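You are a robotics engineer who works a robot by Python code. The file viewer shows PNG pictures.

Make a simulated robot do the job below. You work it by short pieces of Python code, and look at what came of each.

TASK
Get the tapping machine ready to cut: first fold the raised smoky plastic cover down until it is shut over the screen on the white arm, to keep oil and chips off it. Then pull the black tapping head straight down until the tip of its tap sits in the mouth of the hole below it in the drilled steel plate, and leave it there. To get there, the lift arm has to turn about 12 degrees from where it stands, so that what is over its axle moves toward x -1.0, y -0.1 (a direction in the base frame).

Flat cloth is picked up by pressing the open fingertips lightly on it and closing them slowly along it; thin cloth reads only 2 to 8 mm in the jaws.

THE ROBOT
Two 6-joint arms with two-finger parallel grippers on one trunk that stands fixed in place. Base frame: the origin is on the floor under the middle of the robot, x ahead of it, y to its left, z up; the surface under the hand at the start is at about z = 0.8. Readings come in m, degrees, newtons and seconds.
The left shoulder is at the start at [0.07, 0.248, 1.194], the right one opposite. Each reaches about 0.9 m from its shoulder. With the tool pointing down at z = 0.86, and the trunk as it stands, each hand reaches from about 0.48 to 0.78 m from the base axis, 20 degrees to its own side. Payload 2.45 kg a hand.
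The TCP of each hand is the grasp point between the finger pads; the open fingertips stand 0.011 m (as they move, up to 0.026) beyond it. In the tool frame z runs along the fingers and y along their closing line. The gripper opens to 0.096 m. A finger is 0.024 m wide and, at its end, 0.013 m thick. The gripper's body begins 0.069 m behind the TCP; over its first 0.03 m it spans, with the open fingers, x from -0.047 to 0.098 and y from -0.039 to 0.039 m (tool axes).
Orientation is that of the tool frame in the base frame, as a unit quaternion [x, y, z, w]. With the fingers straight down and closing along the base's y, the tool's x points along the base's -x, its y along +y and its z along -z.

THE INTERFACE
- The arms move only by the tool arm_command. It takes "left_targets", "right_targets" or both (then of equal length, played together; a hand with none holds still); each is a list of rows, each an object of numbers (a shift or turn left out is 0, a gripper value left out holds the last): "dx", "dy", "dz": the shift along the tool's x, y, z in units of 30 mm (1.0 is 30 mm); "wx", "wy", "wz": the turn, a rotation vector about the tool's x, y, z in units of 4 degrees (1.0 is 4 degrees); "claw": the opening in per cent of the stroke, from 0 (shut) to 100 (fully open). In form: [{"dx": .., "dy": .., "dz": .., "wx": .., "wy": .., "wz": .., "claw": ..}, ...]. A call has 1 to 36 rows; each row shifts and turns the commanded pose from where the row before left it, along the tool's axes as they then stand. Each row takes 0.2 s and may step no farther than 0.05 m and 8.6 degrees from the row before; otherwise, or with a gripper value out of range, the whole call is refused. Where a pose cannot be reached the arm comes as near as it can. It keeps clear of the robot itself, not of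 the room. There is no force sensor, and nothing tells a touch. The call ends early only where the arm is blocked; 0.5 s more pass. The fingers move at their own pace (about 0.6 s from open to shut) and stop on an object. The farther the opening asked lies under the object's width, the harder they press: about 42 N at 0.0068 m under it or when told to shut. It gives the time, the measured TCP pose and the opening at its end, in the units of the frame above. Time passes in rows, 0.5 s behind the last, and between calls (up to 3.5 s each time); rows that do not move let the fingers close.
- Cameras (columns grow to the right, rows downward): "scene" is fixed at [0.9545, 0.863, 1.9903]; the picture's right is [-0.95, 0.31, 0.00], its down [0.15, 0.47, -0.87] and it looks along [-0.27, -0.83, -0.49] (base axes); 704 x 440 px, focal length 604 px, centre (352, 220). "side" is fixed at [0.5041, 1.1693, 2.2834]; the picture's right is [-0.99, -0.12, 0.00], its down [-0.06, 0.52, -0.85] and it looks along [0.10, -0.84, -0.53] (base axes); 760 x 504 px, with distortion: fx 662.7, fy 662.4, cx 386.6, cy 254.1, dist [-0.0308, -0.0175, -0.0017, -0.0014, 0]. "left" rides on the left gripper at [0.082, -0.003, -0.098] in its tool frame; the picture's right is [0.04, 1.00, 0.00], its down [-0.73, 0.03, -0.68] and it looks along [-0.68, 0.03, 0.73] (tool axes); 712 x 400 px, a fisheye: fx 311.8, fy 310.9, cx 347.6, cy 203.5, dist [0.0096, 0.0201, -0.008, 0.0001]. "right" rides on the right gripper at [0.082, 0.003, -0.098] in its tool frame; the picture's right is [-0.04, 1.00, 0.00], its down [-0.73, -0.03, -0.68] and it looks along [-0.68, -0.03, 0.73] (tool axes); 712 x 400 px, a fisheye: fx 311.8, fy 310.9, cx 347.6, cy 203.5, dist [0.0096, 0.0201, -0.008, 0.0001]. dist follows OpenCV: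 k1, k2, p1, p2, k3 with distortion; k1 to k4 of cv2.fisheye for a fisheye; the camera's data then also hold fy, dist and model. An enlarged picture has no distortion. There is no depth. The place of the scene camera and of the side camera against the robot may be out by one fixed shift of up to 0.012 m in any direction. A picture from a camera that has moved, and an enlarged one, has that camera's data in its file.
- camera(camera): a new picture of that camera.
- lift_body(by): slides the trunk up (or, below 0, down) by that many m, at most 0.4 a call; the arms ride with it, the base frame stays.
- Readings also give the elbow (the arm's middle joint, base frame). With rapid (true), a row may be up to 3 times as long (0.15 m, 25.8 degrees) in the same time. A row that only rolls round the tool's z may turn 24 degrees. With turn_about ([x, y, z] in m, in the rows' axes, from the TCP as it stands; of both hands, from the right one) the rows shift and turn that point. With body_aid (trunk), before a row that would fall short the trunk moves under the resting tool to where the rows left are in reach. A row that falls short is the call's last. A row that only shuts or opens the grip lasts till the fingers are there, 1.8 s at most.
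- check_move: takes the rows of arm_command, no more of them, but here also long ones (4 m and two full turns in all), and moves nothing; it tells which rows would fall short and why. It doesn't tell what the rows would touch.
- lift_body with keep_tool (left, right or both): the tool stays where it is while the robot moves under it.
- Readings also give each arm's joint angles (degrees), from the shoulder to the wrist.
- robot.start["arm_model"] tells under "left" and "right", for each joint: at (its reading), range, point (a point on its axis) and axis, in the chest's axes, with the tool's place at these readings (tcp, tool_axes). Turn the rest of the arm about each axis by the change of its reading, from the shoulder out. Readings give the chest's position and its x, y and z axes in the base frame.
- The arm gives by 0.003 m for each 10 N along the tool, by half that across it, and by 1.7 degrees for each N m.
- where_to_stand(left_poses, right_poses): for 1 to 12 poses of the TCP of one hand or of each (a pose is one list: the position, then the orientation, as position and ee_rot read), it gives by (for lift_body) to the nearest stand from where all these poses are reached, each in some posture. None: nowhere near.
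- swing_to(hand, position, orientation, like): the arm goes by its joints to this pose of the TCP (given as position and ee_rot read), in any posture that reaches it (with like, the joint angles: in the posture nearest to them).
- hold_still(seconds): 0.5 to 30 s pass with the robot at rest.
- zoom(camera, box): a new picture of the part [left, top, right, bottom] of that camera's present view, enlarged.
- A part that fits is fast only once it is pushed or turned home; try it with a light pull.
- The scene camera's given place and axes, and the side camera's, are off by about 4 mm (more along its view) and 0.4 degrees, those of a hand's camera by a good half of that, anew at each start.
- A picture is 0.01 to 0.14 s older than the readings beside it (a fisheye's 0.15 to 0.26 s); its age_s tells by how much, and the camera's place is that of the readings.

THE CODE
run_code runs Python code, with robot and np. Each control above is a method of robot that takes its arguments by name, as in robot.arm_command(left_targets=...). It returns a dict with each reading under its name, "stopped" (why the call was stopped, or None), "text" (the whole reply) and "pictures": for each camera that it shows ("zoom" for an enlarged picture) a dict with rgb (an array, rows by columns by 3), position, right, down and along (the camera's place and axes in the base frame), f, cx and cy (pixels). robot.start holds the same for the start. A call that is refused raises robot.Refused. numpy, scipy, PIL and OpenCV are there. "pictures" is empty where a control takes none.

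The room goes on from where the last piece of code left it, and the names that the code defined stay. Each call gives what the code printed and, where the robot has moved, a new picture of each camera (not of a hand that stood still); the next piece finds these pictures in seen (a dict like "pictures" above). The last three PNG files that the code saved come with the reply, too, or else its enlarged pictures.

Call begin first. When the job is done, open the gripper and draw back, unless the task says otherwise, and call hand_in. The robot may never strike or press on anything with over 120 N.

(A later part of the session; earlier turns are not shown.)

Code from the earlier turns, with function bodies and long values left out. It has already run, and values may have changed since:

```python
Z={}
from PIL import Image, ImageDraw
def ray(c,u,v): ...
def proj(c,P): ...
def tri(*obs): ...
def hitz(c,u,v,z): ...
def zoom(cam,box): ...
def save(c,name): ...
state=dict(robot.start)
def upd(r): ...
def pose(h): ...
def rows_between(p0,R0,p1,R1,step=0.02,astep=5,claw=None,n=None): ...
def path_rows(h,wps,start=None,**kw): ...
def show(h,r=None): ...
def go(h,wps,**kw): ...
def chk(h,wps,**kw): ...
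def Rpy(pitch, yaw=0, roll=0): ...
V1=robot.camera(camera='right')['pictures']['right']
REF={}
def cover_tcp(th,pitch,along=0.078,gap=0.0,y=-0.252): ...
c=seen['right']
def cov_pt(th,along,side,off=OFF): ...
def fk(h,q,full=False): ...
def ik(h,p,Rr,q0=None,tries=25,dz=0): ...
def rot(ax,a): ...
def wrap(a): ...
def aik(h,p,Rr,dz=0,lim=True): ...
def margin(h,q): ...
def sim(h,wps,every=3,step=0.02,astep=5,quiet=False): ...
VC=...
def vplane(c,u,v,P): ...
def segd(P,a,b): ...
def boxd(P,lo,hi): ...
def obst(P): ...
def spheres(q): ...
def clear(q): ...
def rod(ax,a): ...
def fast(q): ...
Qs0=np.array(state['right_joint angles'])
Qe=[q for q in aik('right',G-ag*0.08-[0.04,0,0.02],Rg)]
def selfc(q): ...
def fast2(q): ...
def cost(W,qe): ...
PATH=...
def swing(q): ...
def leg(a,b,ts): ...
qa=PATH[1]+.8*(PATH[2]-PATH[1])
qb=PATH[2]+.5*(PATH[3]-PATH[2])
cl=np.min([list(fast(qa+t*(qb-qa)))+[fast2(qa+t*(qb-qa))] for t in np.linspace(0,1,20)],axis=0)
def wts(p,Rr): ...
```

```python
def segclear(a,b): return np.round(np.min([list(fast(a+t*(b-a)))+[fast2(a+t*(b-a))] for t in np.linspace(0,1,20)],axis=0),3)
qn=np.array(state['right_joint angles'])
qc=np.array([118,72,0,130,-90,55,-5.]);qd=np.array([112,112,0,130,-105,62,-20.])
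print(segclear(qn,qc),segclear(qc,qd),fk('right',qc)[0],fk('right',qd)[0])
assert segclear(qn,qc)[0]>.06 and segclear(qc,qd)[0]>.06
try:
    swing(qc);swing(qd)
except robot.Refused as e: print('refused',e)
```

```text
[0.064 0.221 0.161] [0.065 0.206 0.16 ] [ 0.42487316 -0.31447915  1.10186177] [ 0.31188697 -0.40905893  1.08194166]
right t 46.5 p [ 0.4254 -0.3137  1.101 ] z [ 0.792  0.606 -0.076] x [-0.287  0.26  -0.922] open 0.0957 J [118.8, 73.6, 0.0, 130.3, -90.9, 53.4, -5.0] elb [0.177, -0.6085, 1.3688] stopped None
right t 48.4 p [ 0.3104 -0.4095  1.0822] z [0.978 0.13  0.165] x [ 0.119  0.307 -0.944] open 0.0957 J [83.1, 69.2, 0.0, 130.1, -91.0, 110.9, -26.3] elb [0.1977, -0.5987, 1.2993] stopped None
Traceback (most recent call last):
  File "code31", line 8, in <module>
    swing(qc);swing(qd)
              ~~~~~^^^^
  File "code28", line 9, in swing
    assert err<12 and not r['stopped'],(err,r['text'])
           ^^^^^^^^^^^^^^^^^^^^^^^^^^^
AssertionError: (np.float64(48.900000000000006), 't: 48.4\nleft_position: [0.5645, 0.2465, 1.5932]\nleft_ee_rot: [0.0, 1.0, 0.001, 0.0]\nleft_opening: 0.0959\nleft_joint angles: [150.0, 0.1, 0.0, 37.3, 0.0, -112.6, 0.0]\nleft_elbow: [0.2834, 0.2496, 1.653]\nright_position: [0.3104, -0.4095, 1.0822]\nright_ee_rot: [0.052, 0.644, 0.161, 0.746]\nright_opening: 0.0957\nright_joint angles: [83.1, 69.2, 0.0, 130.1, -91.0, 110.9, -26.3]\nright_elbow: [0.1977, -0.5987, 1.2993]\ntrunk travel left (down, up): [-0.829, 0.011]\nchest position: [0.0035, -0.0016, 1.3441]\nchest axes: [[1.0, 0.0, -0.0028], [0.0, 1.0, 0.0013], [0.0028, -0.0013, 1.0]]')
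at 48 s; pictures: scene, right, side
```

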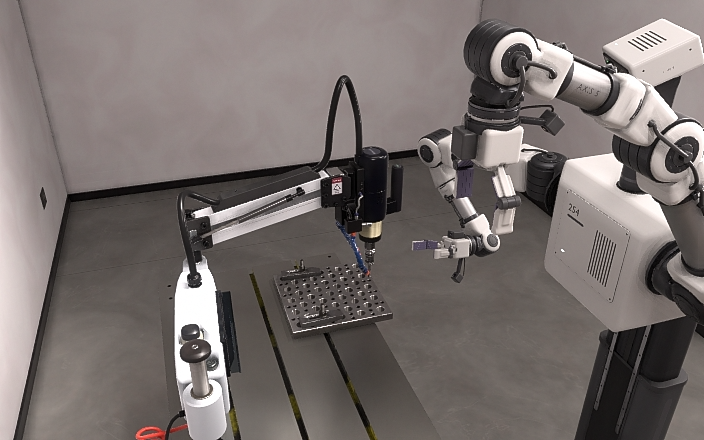

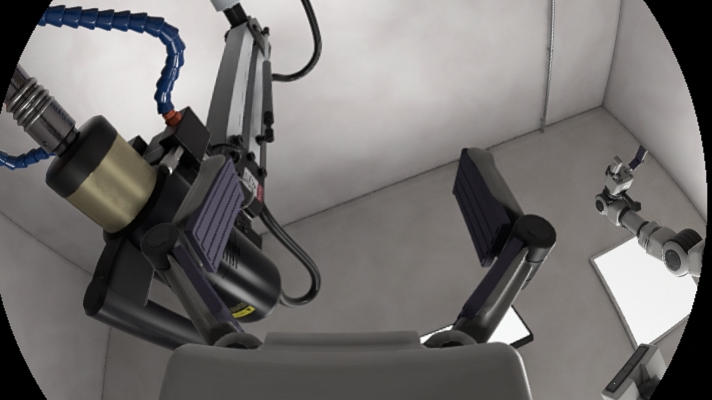

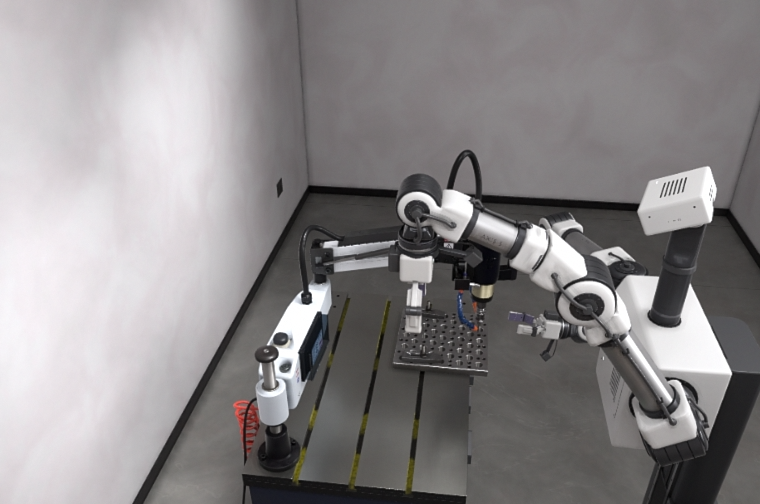

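```python
qn=np.array(state['right_joint angles'])
for qd in(np.array([105,130,0,130,-100,85,-40.]),np.array([110,132,0,131,-112,70,-35.]),np.array([115,125,0,125,-90,90,-50.])):
    p,Rr=fk('right',qd);print(qd,p.round(3),segclear(qn,qd),[s.round(0).tolist() for s in aik('right',p,Rr)])
qd=np.array([105,130,0,130,-100,85,-40.])
assert segclear(qn,qd)[0]>.06
try: swing(qd)
except robot.Refused as e: print('refused',e)
```

```text
[ 105.  130.    0.  130. -100.   85.  -40.] [ 0.192 -0.503  1.087] [0.059 0.183 0.126] [[105.0, 130.0, 0.0, 130.0, -100.0, 85.0, -40.0], [105.0, 130.0, 0.0, 130.0, 80.0, -85.0, 140.0]]
[ 110.  132.    0.  131. -112.   70.  -35.] [ 0.236 -0.44   1.094] [0.059 0.175 0.126] [[110.0, 132.0, 0.0, 131.0, -112.0, 70.0, -35.0], [110.0, 132.0, 0.0, 131.0, 68.0, -70.0, 145.0]]
[115. 125.   0. 125. -90.  90. -50.] [ 0.235 -0.55   1.086] [0.042 0.205 0.126] [[115.0, 125.0, 0.0, 125.0, -90.0, 90.0, -50.0], [115.0, 125.0, 0.0, 125.0, 90.0, -90.0, 130.0]]
Traceback (most recent call last):
  File "code32", line 6, in <module>
    assert segclear(qn,qd)[0]>.06
           ^^^^^^^^^^^^^^^^^^^^^^
AssertionError
at 48 s; pictures: none, as the robot has not moved
```

```python
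print([round(fast(qn+t*(qd-qn))[0],3) for t in np.linspace(0,1,9)])
try: swing(qd)
except robot.Refused as e: print('refused',e)
```

```text
[np.float64(0.059), np.float64(0.09), np.float64(0.085), np.float64(0.075), np.float64(0.076), np.float64(0.084), np.float64(0.098), np.float64(0.115), np.float64(0.133)]
right t 51.5 p [ 0.1922 -0.5026  1.0866] z [ 0.834 -0.481  0.27 ] x [ 0.293 -0.029 -0.956] open 0.0957 J [104.7, 130.2, 0.0, 129.8, -100.6, 85.1, -39.4] elb [-0.1553, -0.5342, 1.2514] stopped None
at 52 s; pictures: scene, right, side
```

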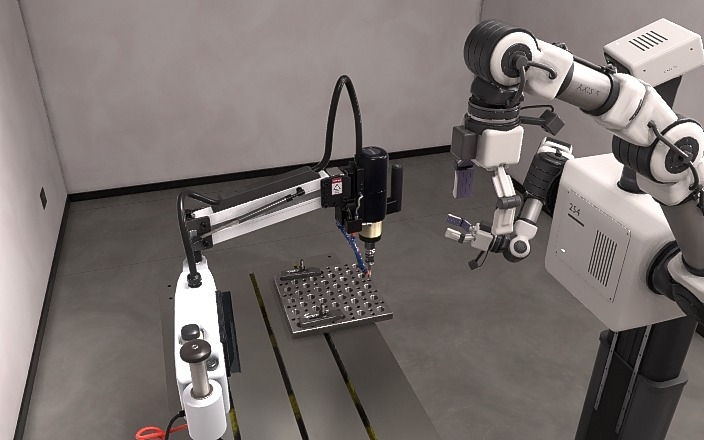

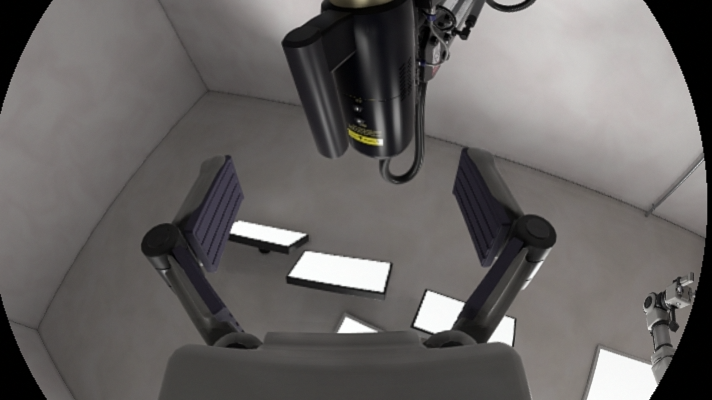

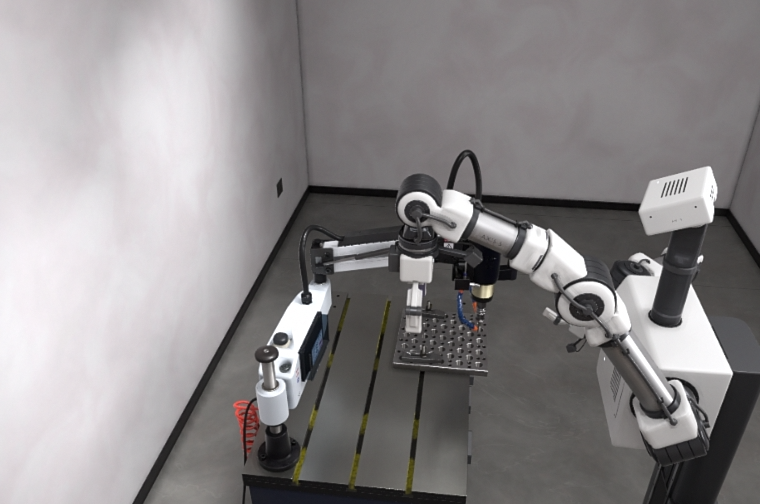

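```python
print('base bolts',tri((V1,137,192),(c,59,152)),tri((V1,133,235),(c,52,212)))
print('head bolts',tri((VC,571,270),(Z['s3'],152,303)),tri((VC,569,298),(Z['s3'],153,262)),tri((VC,562,326),(Z['s3'],155,219)))
REF['arm_d']=zoom('side',[300,215,480,295])
REF['tap_s3']=zoom('scene',[345,255,395,305])
REF['tap_d3']=zoom('side',[455,315,505,365])
Rg=Rpy(115,-65);ag=Rg.apply([0,0,1]);G=np.array([0.3205,-0.6155,1.180])
wps=[(G-ag*0.075-[0.04,0,0.02],Rg),(G-ag*0.07,Rg)]
sim('right',wps);r=chk('right',wps)
if 'every row' in r['text']:
    go('right',wps,step=0.012)
    upd(robot.arm_command(right_targets=[dict(claw=58)]))
```

```text
base bolts (array([ 0.895 , -0.5328,  1.1414]), [0.0003, 0.0003]) (array([ 0.894 , -0.5316,  1.1985]), [0.0015, 0.0015])
head bolts (array([ 0.5678, -0.5663,  1.1987]), [0.0042, 0.0042]) (array([ 0.5676, -0.5635,  1.2317]), [0.0046, 0.0046]) (array([ 0.5647, -0.5632,  1.2657]), [0.0031, 0.0031])
[ 0.215 -0.522  1.102] [115. 133.   0. 133. -92.  88. -56.] elb [-0.15 -0.53  1.21] wr [ 0.07 -0.39  1.04]
[ 0.237 -0.541  1.118] [127. 135.   0. 133. -86.  93. -71.] elb [-0.13 -0.51  1.16] wr [ 0.13 -0.38  1.04]
[ 0.252 -0.554  1.128] [136. 137.   0. 131. -85.  96. -81.] elb [-0.1  -0.51  1.13] wr [ 0.17 -0.38  1.04]
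[ 0.266 -0.555  1.136] [138. 136.   0. 131. -83.  96. -83.] elb [-0.09 -0.51  1.12] wr [ 0.19 -0.39  1.05]
[ 0.294 -0.558  1.15 ] [143. 135.   0. 131. -80.  94. -87.] elb [-0.07 -0.52  1.11] wr [ 0.21 -0.39  1.06]
max joint step 5.8
6 every row is in reach
right t 54.3 p [ 0.2934 -0.5576  1.1497] z [ 0.377 -0.825  0.421] x [ 0.174 -0.383 -0.907] open 0.0957 J [142.4, 134.3, 0.0, 131.4, -79.9, 95.7, -86.8] elb [-0.0662, -0.517, 1.1173] stopped None
at 55 s; pictures: scene, right, side, 108_zoom.png, 109_zoom.png, 110_zoom.png
```

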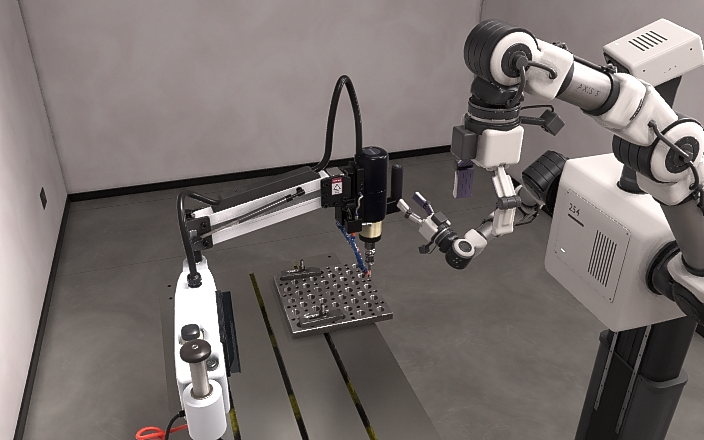

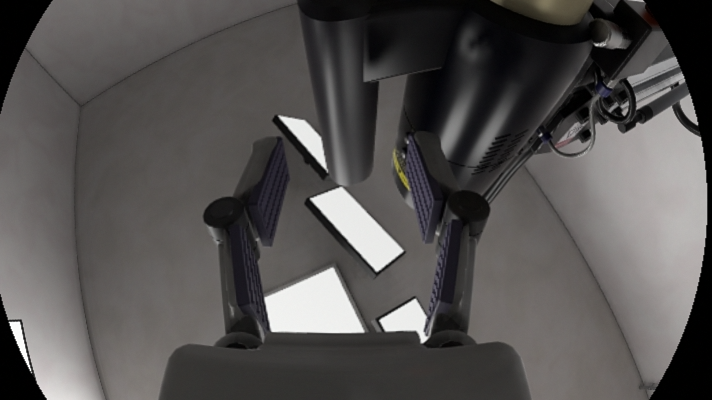

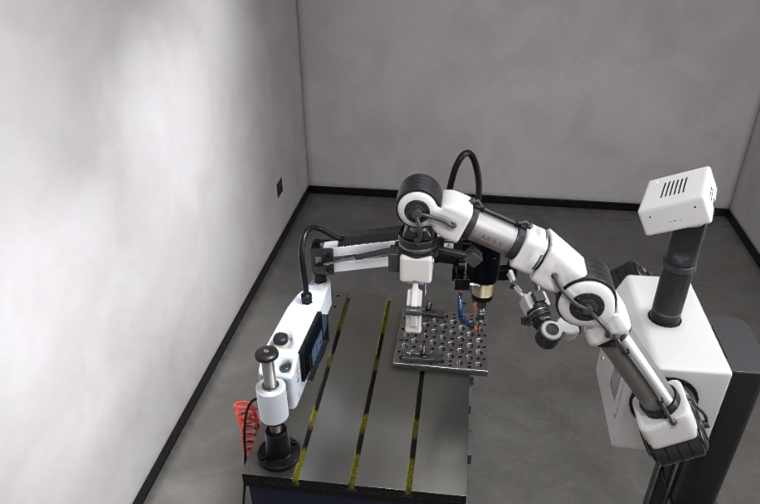

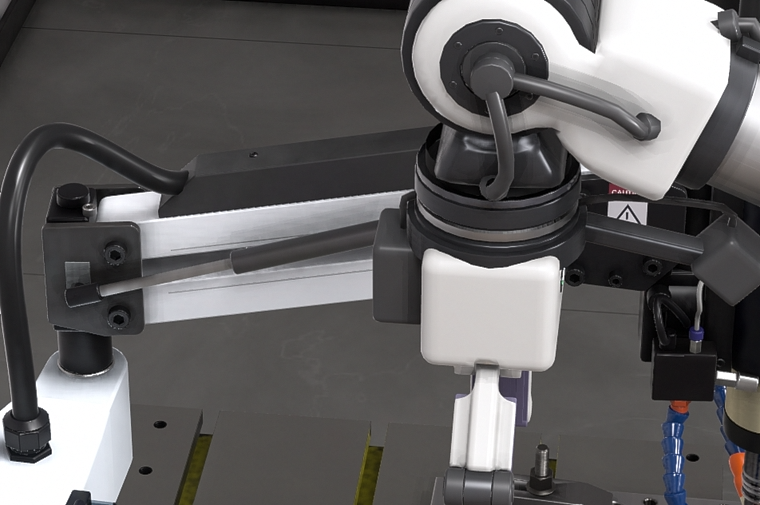

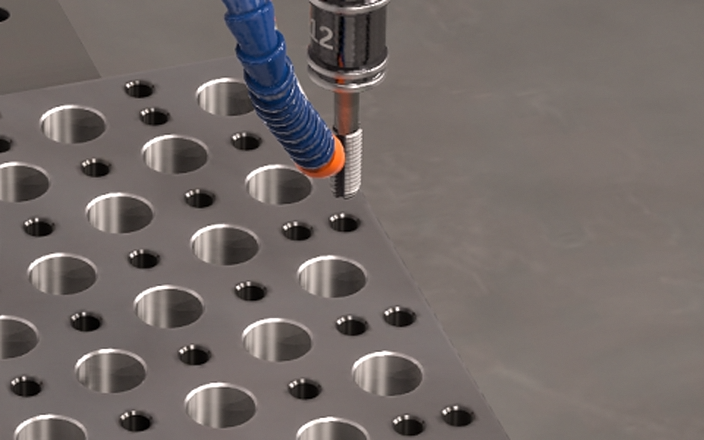

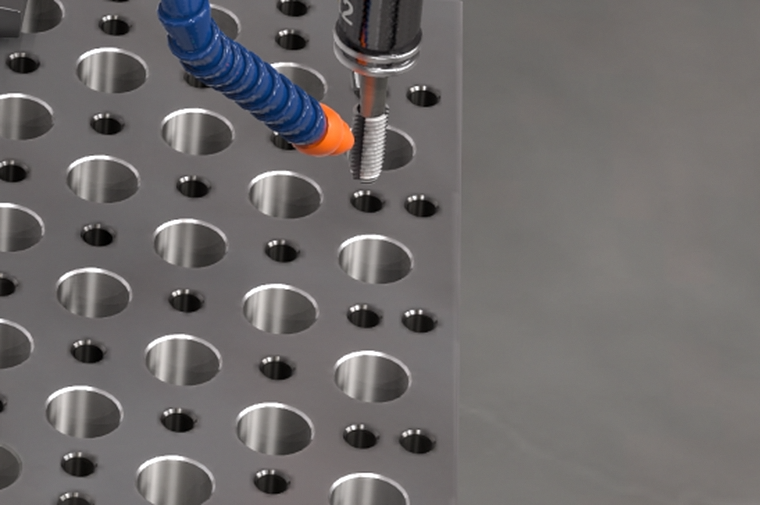

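```python
upd(robot.hold_still(seconds=0.5))
VD=robot.camera(camera='right')['pictures']['right']
im=Image.fromarray(VD['rgb']).resize((1424,800));im=Image.fromarray(np.clip((np.array(im)/255.)**0.6*255,0,255).astype('uint8'));dr=ImageDraw.Draw(im)
def circ(c,cx,cy,z,r,col,s=2):
    pts=[tuple(proj(c,[cx+r*np.cos(t),cy+r*np.sin(t),z])*s) for t in np.linspace(0,2*np.pi,40)];dr.line(pts,fill=col,width=1)
for z in(1.102,1.146,1.18,1.25):circ(VD,.3205,-.6155,z,.0172,'red')
for z in(1.12,1.18,1.22):circ(VD,.409,-.597,z,.047,'lime')
im.crop((400,0,1250,560)).save('ov.png');show('right')
```

```text
right t 55.6 p [ 0.2933 -0.5572  1.1495] z [ 0.38  -0.824  0.42 ] x [ 0.174 -0.382 -0.908] open 0.0555 J [142.4, 134.4, 0.0, 131.4, -79.9, 95.6, -86.8] elb [-0.0662, -0.517, 1.1173] stopped None
at 56 s; pictures: scene, side, ov.png
```

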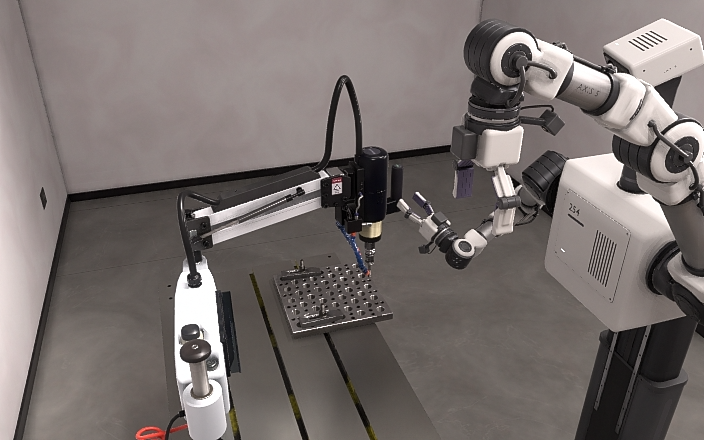

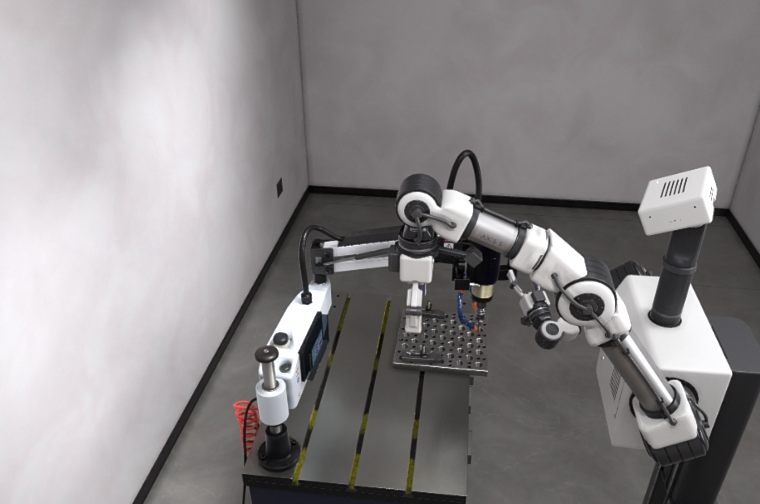

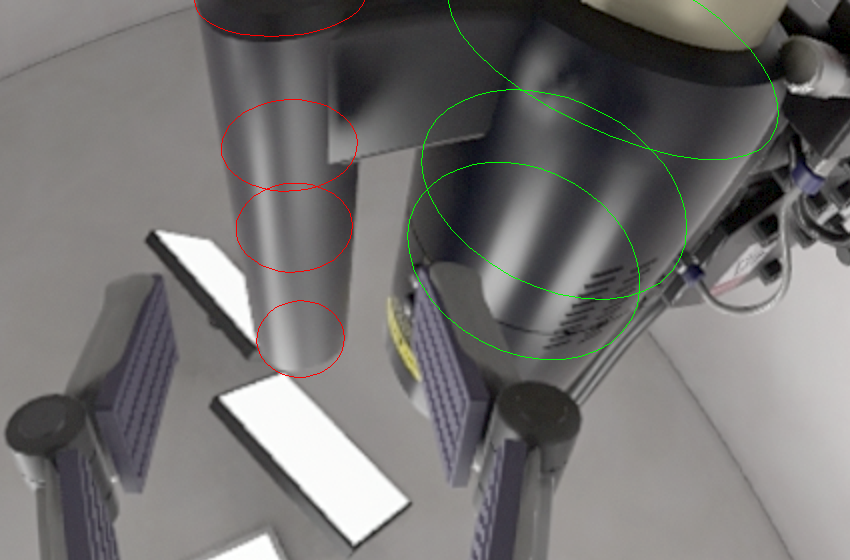

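```python
yg=Rg.apply([0,1,0]);print(yg)
upd(robot.arm_command(right_targets=[dict(claw=48)]))
wps=[(G-ag*0.03-yg*0.0015,Rg),(G-ag*0.005-yg*0.0015,Rg)]
sim('right',wps);r=chk('right',wps)
if 'every row' in r['text']:
    go('right',wps,step=0.005)
    Z['g1']=zoom('right',[230,40,470,300])
    Z['g2']=zoom('scene',[350,150,440,240])
```

```text
[9.06307787e-01 4.22618262e-01 5.55111512e-17]
[ 0.308 -0.591  1.167] [141. 121.   0. 130. -70. 104. -82.] elb [-0.03 -0.57  1.17] wr [ 0.23 -0.42  1.08]
[ 0.317 -0.612  1.178] [139. 112.   0. 128. -63. 109. -76.] elb [-0.   -0.6   1.22] wr [ 0.24 -0.44  1.09]
max joint step 4.8
2 every row is in reach
right t 59.7 p [ 0.3188 -0.6138  1.1781] z [ 0.379 -0.823  0.423] x [ 0.179 -0.383 -0.906] open 0.0465 J [137.6, 110.7, 0.0, 128.2, -61.8, 110.9, -75.0] elb [0.002, -0.6005, 1.2303] stopped None
at 60 s; pictures: scene, right, side, 121_zoom.png, 122_zoom.png
```

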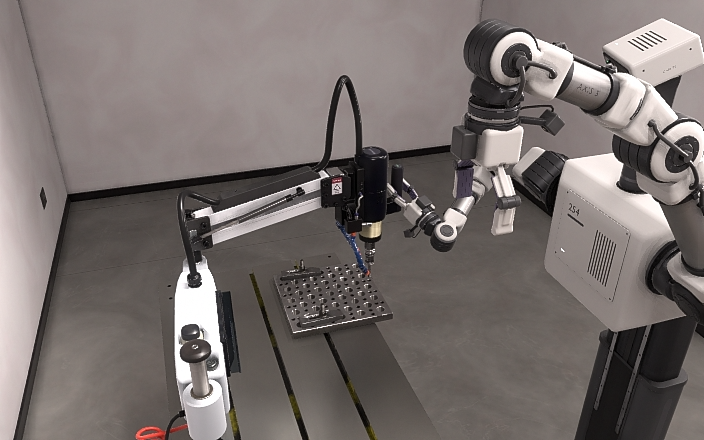

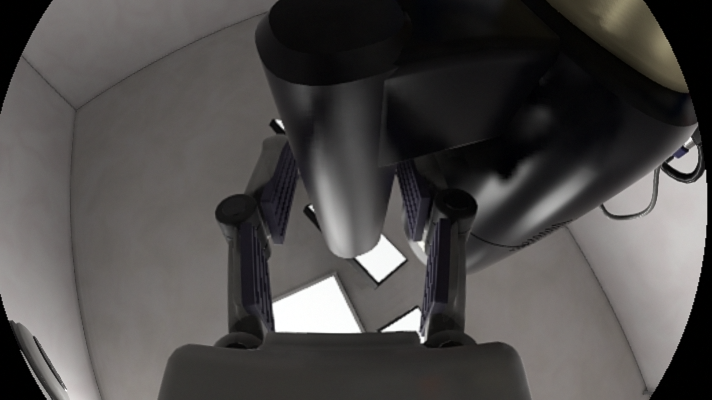

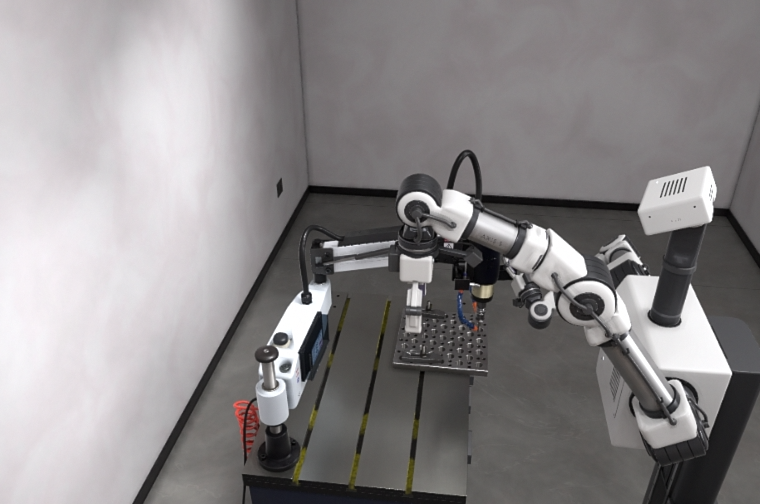

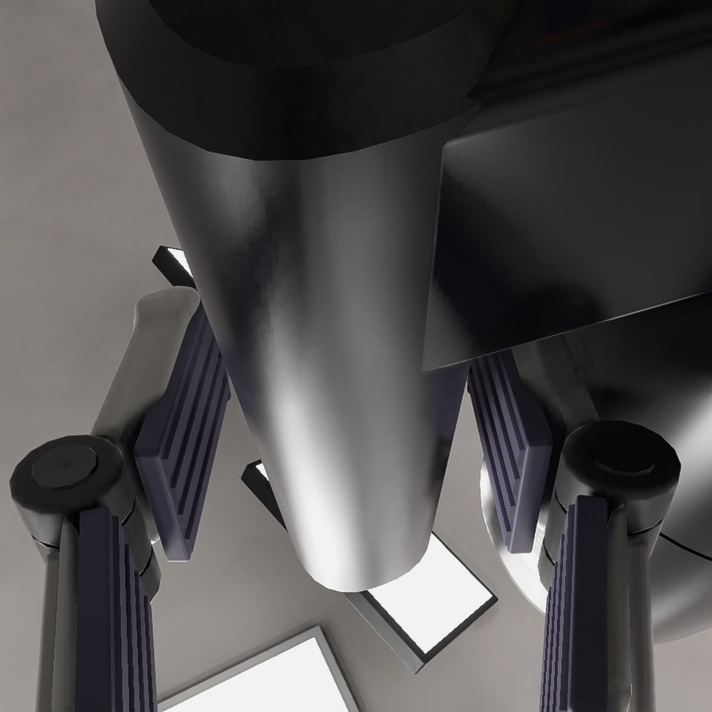

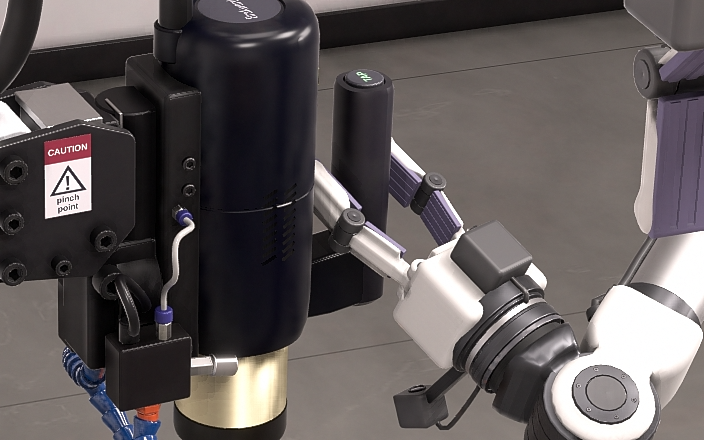

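```python
r=upd(robot.arm_command(right_targets=[dict(claw=42),dict(claw=36),dict(claw=30),dict(claw=24),dict(claw=24)]));show('right',r)
Z['t0']=zoom('scene',[345,255,395,305])
P0,R0=pose('right')
L=0.335;th0=np.radians(10.3);ud=np.array([-0.995,-0.1,0])
def arc(d):
    th=np.arcsin(np.sin(th0)-d/L);return P0+ud*min(L*(np.cos(th)-np.cos(th0)),0.0048)+[0,0,-d]
assert 0.028<state['right_opening']<0.037
wps=[(arc(d),R0) for d in(0.01,0.02,0.03,0.04)]
sim('right',wps)
go('right',wps,step=0.0035)
Z['t1']=zoom('scene',[345,255,395,305])
Z['t1d']=zoom('side',[455,315,505,365])
```

```text
right t 61.5 p [ 0.3184 -0.6136  1.1782] z [ 0.384 -0.824  0.417] x [ 0.177 -0.378 -0.909] open 0.0334 J [137.0, 110.0, 0.0, 128.4, -61.3, 111.5, -74.5] elb [0.0048, -0.6006, 1.2293] stopped None
[ 0.317 -0.614  1.168] [139. 115.   0. 127. -64. 107. -76.] elb [-0.01 -0.59  1.2 ] wr [ 0.24 -0.44  1.08]
[ 0.315 -0.614  1.158] [140. 118.   0. 126. -66. 104. -77.] elb [-0.02 -0.58  1.19] wr [ 0.24 -0.44  1.07]
[ 0.314 -0.614  1.148] [141. 121.   0. 124. -68. 102. -77.] elb [-0.03 -0.57  1.17] wr [ 0.23 -0.44  1.06]
[ 0.314 -0.614  1.138] [142. 124.   0. 123. -70.  99. -76.] elb [-0.03 -0.56  1.16] wr [ 0.23 -0.44  1.05]
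max joint step 4.7
right t 64.3 p [ 0.3136 -0.6125  1.1384] z [ 0.38  -0.821  0.427] x [ 0.178 -0.388 -0.904] open 0.0334 J [141.6, 123.5, 0.0, 122.8, -70.6, 100.0, -76.0] elb [-0.0351, -0.5626, 1.1654] stopped None
at 64 s; pictures: scene, right, side, 125_zoom.png, 127_zoom.png, 128_zoom.png
```

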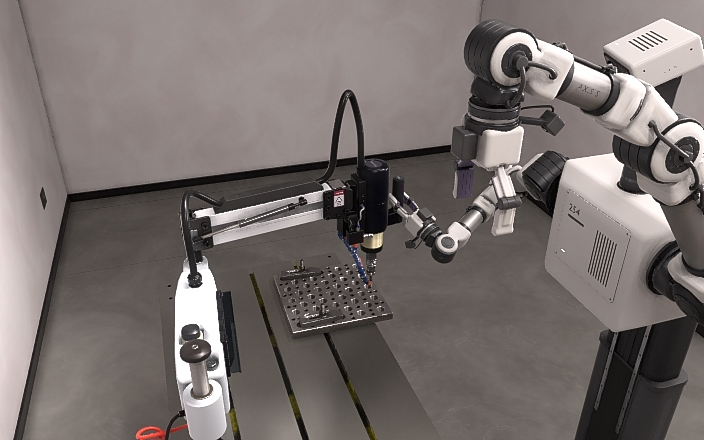

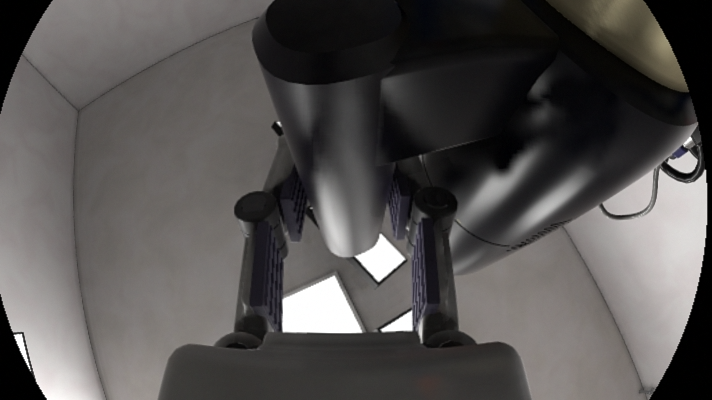

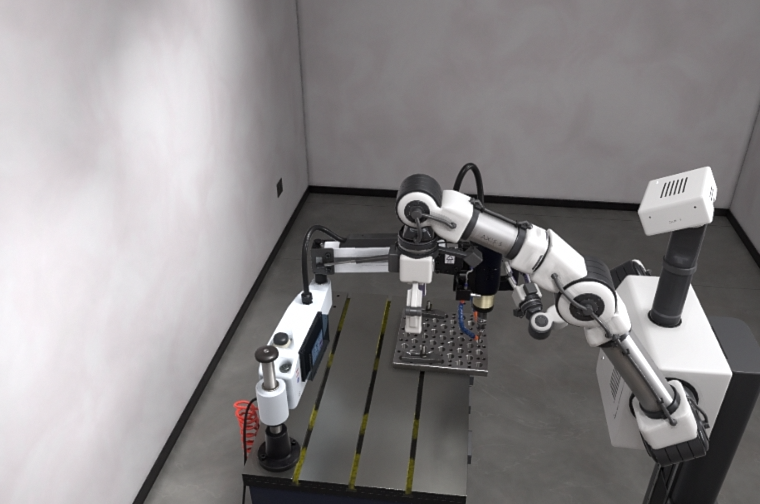

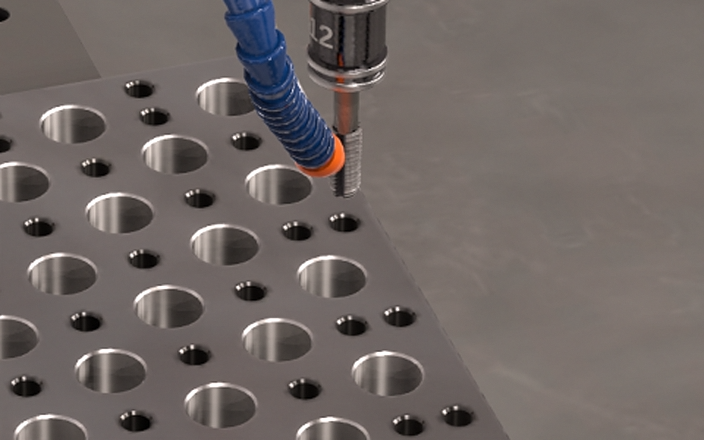

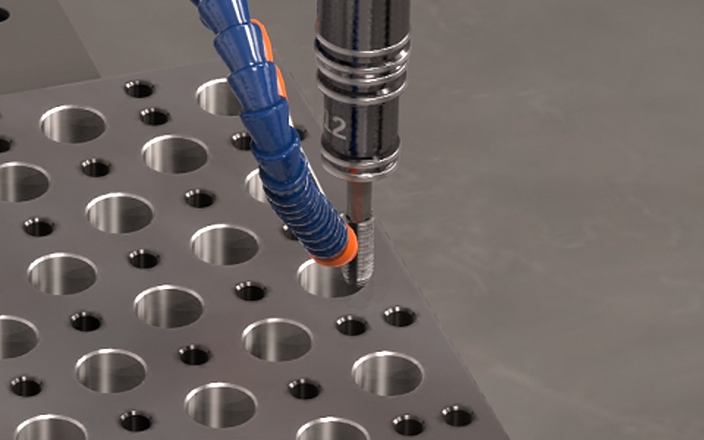

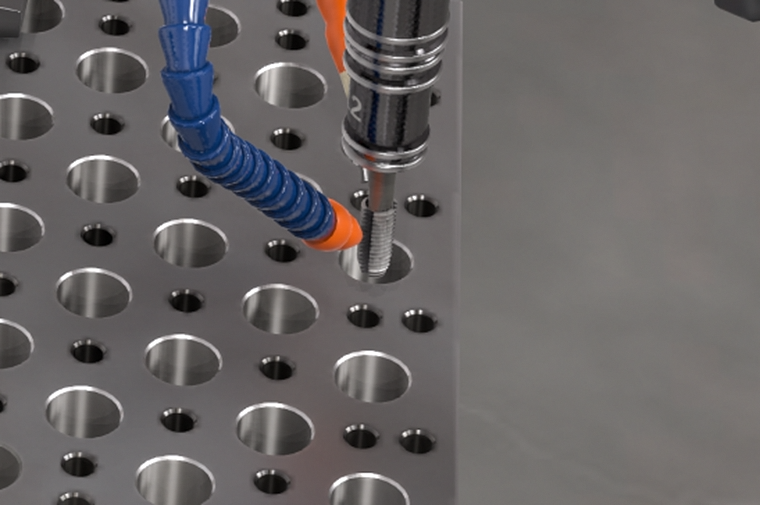

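```python
HOLE=np.array([0.4046,-0.5977,0.824])
def fix(c,u,v):
    c=dict(c);pu,pv=proj(c,HOLE);c['cx']+=u-pu;c['cy']+=v-pv;return c
cs=fix(Z['t1'],351,325);cd=fix(Z['t1d'],364,315)
print('start',tri((cs,345,193),(cd,365,178))[0]-HOLE,hitz(cs,345,193,.885)-HOLE,hitz(cd,365,178,.885)-HOLE)
print('now',tri((cs,357,282),(cd,374,273))[0]-HOLE,hitz(cs,357,282,.845)-HOLE,hitz(cd,374,273,.845)-HOLE)
Z['c6']=zoom('side',[290,345,335,390])
Z['elb2']=zoom('scene',[170,190,270,290])
a=REF['elb_s']['rgb'];b=Z['elb2']['rgb']
Image.fromarray(np.dstack([a[...,1],b[...,1],b[...,1]])).save('diff1.png')
a=Z['c5']['rgb'];b=Z['c6']['rgb']
Image.fromarray(np.dstack([a[...,1],b[...,1],b[...,1]])).save('diff2.png')
```

```text
start [0.0038 0.0018 0.0603] [0.00412805 0.0023798  0.061     ] [0.00388804 0.00305935 0.061     ]
now [-0.0022  0.      0.0185] [-0.001023    0.00283232  0.021     ] [-0.00198718  0.00327693  0.021     ]
at 64 s; pictures: diff1.png, diff2.png
```

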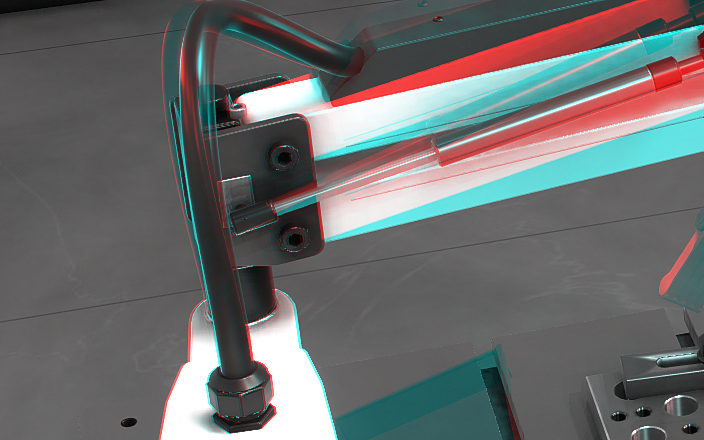

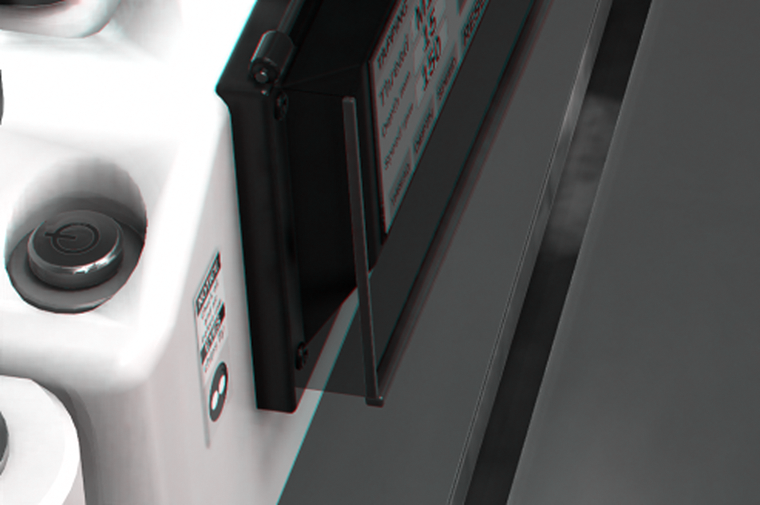

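```python
for P in([0.56,-0.08,0.92],[0.58,-0.10,0.92],[0.62,-0.12,0.92],[0.52,-0.06,0.92]):
    print(P,[q.round(0).tolist() for q in aik('left',P,Rpy(45,-100))])
wl=[([0.66,0.248,1.40],Rpy(30)),([0.68,0.22,1.15],Rpy(75)),([0.62,0.05,1.0],Rpy(55,-60)),([0.56,-0.08,0.92],Rpy(45,-100))]
sim('left',wl,every=4);r=chk('left',wl)
```

```text
[0.56, -0.08, 0.92] [[92.0, -20.0, 0.0, 65.0, -107.0, 48.0, 38.0], [92.0, -20.0, 0.0, 65.0, 73.0, -48.0, -142.0]]
[0.58, -0.1, 0.92] [[89.0, -21.0, 0.0, 55.0, -112.0, 48.0, 47.0], [89.0, -21.0, 0.0, 55.0, 68.0, -48.0, -133.0]]
[0.62, -0.12, 0.92] [[79.0, -20.0, 0.0, 32.0, -126.0, 54.0, 64.0], [79.0, -20.0, 0.0, 32.0, 54.0, -54.0, -116.0]]
[0.52, -0.06, 0.92] [[96.0, -20.0, 0.0, 78.0, -97.0, 47.0, 26.0], [96.0, -20.0, 0.0, 78.0, 83.0, -47.0, -154.0]]
[0.6   0.247 1.524] [156.  -0.   0.  62.   0. -83.   0.] elb [0.25 0.25 1.67] wr [0.56 0.25 1.73]
[0.634 0.248 1.453] [157.  -0.   0.  78.   0. -57.   0.] elb [0.25 0.25 1.68] wr [0.56 0.25 1.65]
[0.66  0.248 1.4  ] [155.   0.   0.  87.   0. -37.  -0.] elb [0.26 0.25 1.67] wr [0.56 0.25 1.58]
[0.662 0.246 1.381] [155.  -0.   0.  92.   0. -29.  -0.] elb [0.26 0.25 1.67] wr [0.55 0.25 1.55]
[0.668 0.237 1.304] [150.  -2.   0. 108.  -5.   5.   7.] elb [0.28 0.23 1.65] wr [0.52 0.24 1.44]
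[0.674 0.229 1.227] [138.  -4.   0. 115.   1.  38.   3.] elb [0.34 0.22 1.6 ] wr [0.49 0.23 1.33]
[0.68 0.22 1.15] [120.  -6.   0. 113.   4.  67.   2.] elb [0.41 0.21 1.51] wr [0.48 0.22 1.2 ]
[0.662 0.168 1.104] [117.  -4.   0. 111. -15.  64.   1.] elb [0.42 0.22 1.48] wr [0.48 0.23 1.18]
[0.643 0.115 1.058] [112.  -5.   0. 106. -34.  58.   3.] elb [0.43 0.22 1.46] wr [0.49 0.22 1.15]
[0.625 0.063 1.012] [107.  -7.   0.  96. -56.  51.  12.] elb [0.43 0.2  1.42] wr [0.53 0.2  1.13]
[0.62 0.05 1.  ] [106.  -8.   0.  93. -62.  50.  15.] elb [0.44 0.2  1.42] wr [0.54 0.2  1.12]
[0.6   0.007 0.973] [102. -12.   0.  86. -75.  48.  20.] elb [0.44 0.17 1.39] wr [0.55 0.16 1.1 ]
[ 0.573 -0.051  0.938] [ 96. -17.   0.  73. -95.  47.  31.] elb [0.43 0.14 1.35] wr [0.57 0.1  1.08]
[ 0.56 -0.08  0.92] [  92.  -20.    0.   65. -107.   48.   38.] elb [0.42 0.12 1.33] wr [0.59 0.06 1.07]
max joint step 13.9
25 every row is in reach
at 64 s; pictures: scene, side
```

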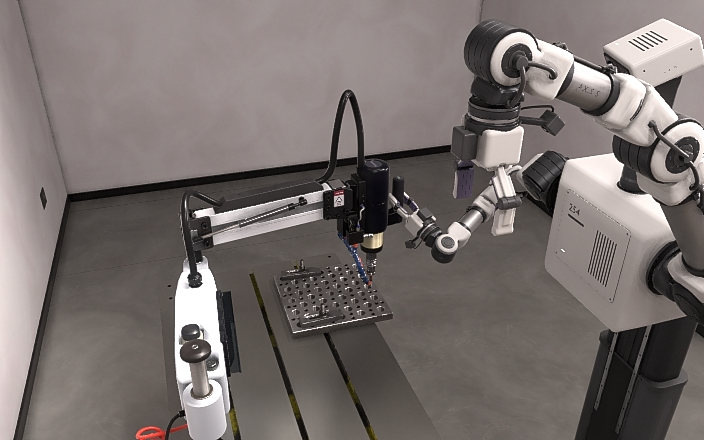

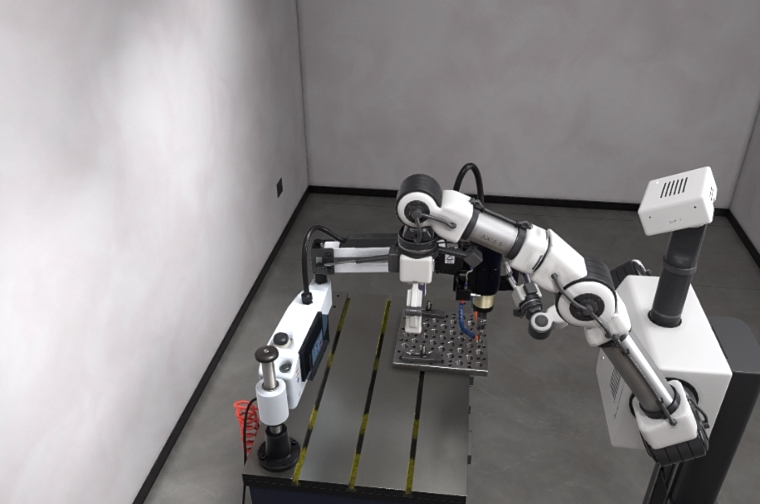

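```python
wl=[([0.66,0.247,1.40],Rpy(30)),([0.68,0.247,1.15],Rpy(75)),([0.63,0.05,1.0],Rpy(55,-60)),([0.59,-0.095,0.915],Rpy(45,-103))]
r=chk('left',wl)
assert 'every row' in r['text']
go('left',wl,step=0.025);show('right')
upd(robot.hold_still(seconds=0.5))
VL=robot.camera(camera='left')['pictures']['left']
u,v=proj(VL,HOLE+[0,0,0.01]);print(u,v);BL=[u-35,v-35,u+35,v+35]
def look(tag):
    Z[tag+'l']=zoom('left',BL);Z[tag+'s']=zoom('scene',[345,255,395,305]);Z[tag+'d']=zoom('side',[455,315,505,365])
look('u0')
```

```text
25 every row is in reach
left t 74.5 p [ 0.5889 -0.0939  0.9142] z [-0.153 -0.688 -0.709] x [ 0.157  0.692 -0.705] open 0.0959 J [87.1, -19.4, 0.0, 51.3, -117.2, 50.9, 48.2] elb [0.421, 0.1225, 1.297] stopped None
right t 74.5 p [ 0.3131 -0.6131  1.138 ] z [ 0.382 -0.822  0.423] x [ 0.178 -0.384 -0.906] open 0.0334 J [141.3, 123.3, 0.0, 123.2, -70.5, 100.2, -76.1] elb [-0.0368, -0.5602, 1.1641] stopped None
309.80314762552933 171.2633566374927
at 75 s; pictures: scene, left, side, 139_zoom.png, 140_zoom.png, 141_zoom.png
```

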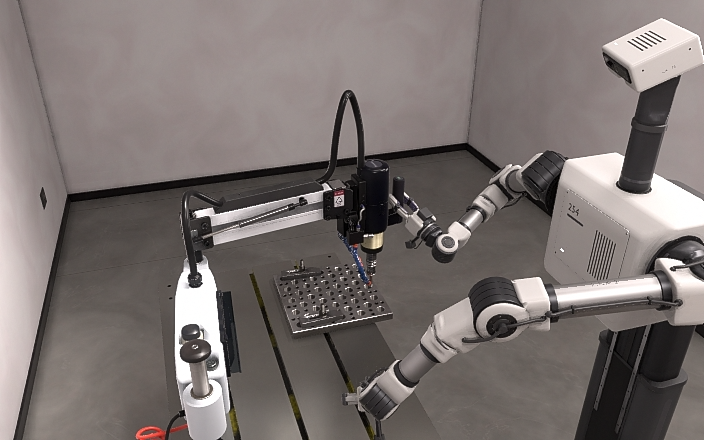

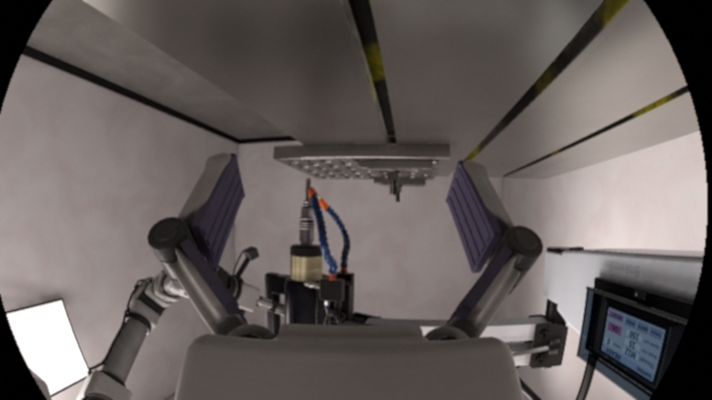

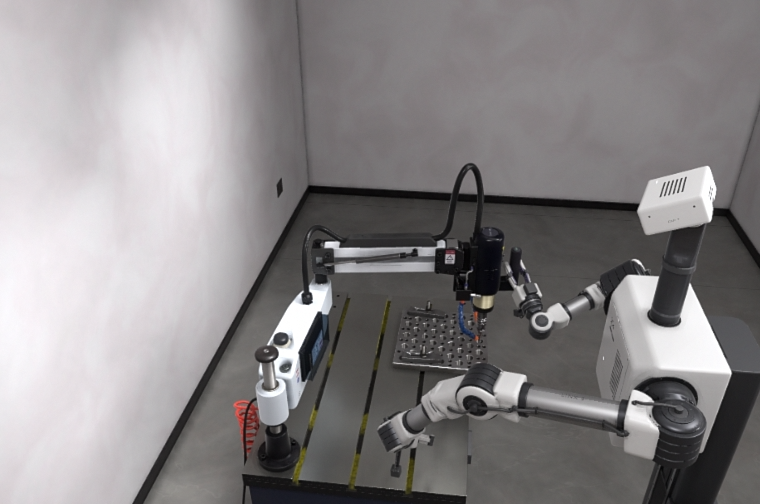

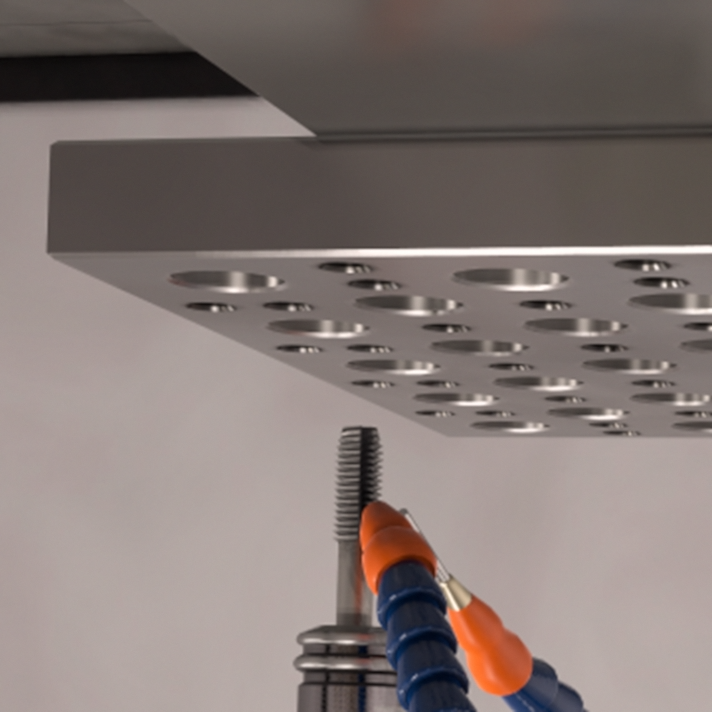

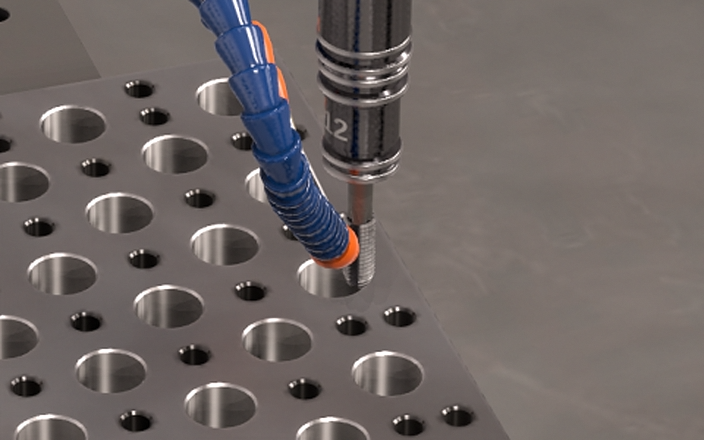

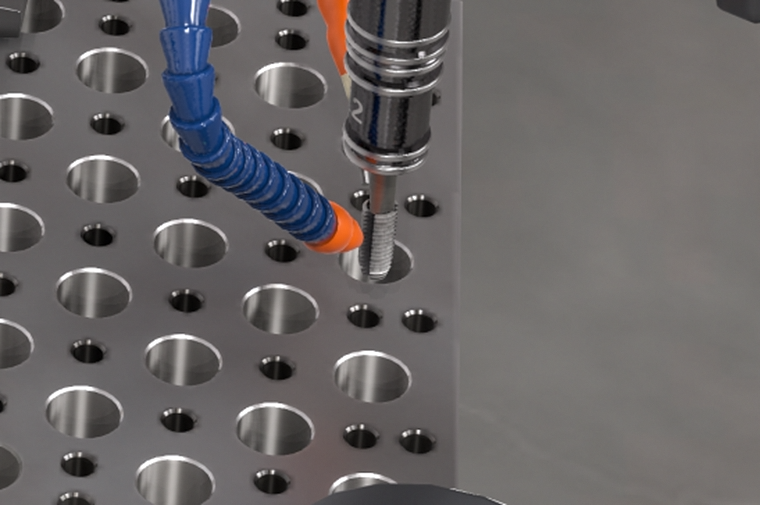

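```python
cl=fix(Z['u0l'],370,348.5);print(proj(Z['u0l'],HOLE))
off,res=tri((cl,360,429),(cs,358,282),(cd,375,274));off=off-HOLE;print(off,res)
print(tri((cl,360,429),(cd,375,274))[0]-HOLE,tri((cl,360,429),(cs,358,282))[0]-HOLE)
p,Rr=pose('right')
assert np.abs(off[:2]).max()<0.005 and 0.016<off[2]<0.024
go('right',[(p+[-off[0],-off[1],-0.005],None),(p+[-off[0],-off[1],-(off[2]-0.006)],None)],step=0.002)
look('u1')
```

```text
[371.95660459 325.84358744]
[-0.0018  0.002   0.0201] [0.0006, 0.0001, 0.0007]
[-0.0018  0.0022  0.0201] [-0.0014  0.0021  0.0204]
right t 76.9 p [ 0.316  -0.6159  1.1238] z [ 0.386 -0.819  0.425] x [ 0.181 -0.384 -0.905] open 0.0334 J [142.9, 126.6, 0.0, 120.4, -72.7, 96.7, -75.1] elb [-0.0406, -0.5491, 1.1481] stopped None
at 77 s; pictures: scene, right, side, 144_zoom.png, 145_zoom.png, 146_zoom.png
```

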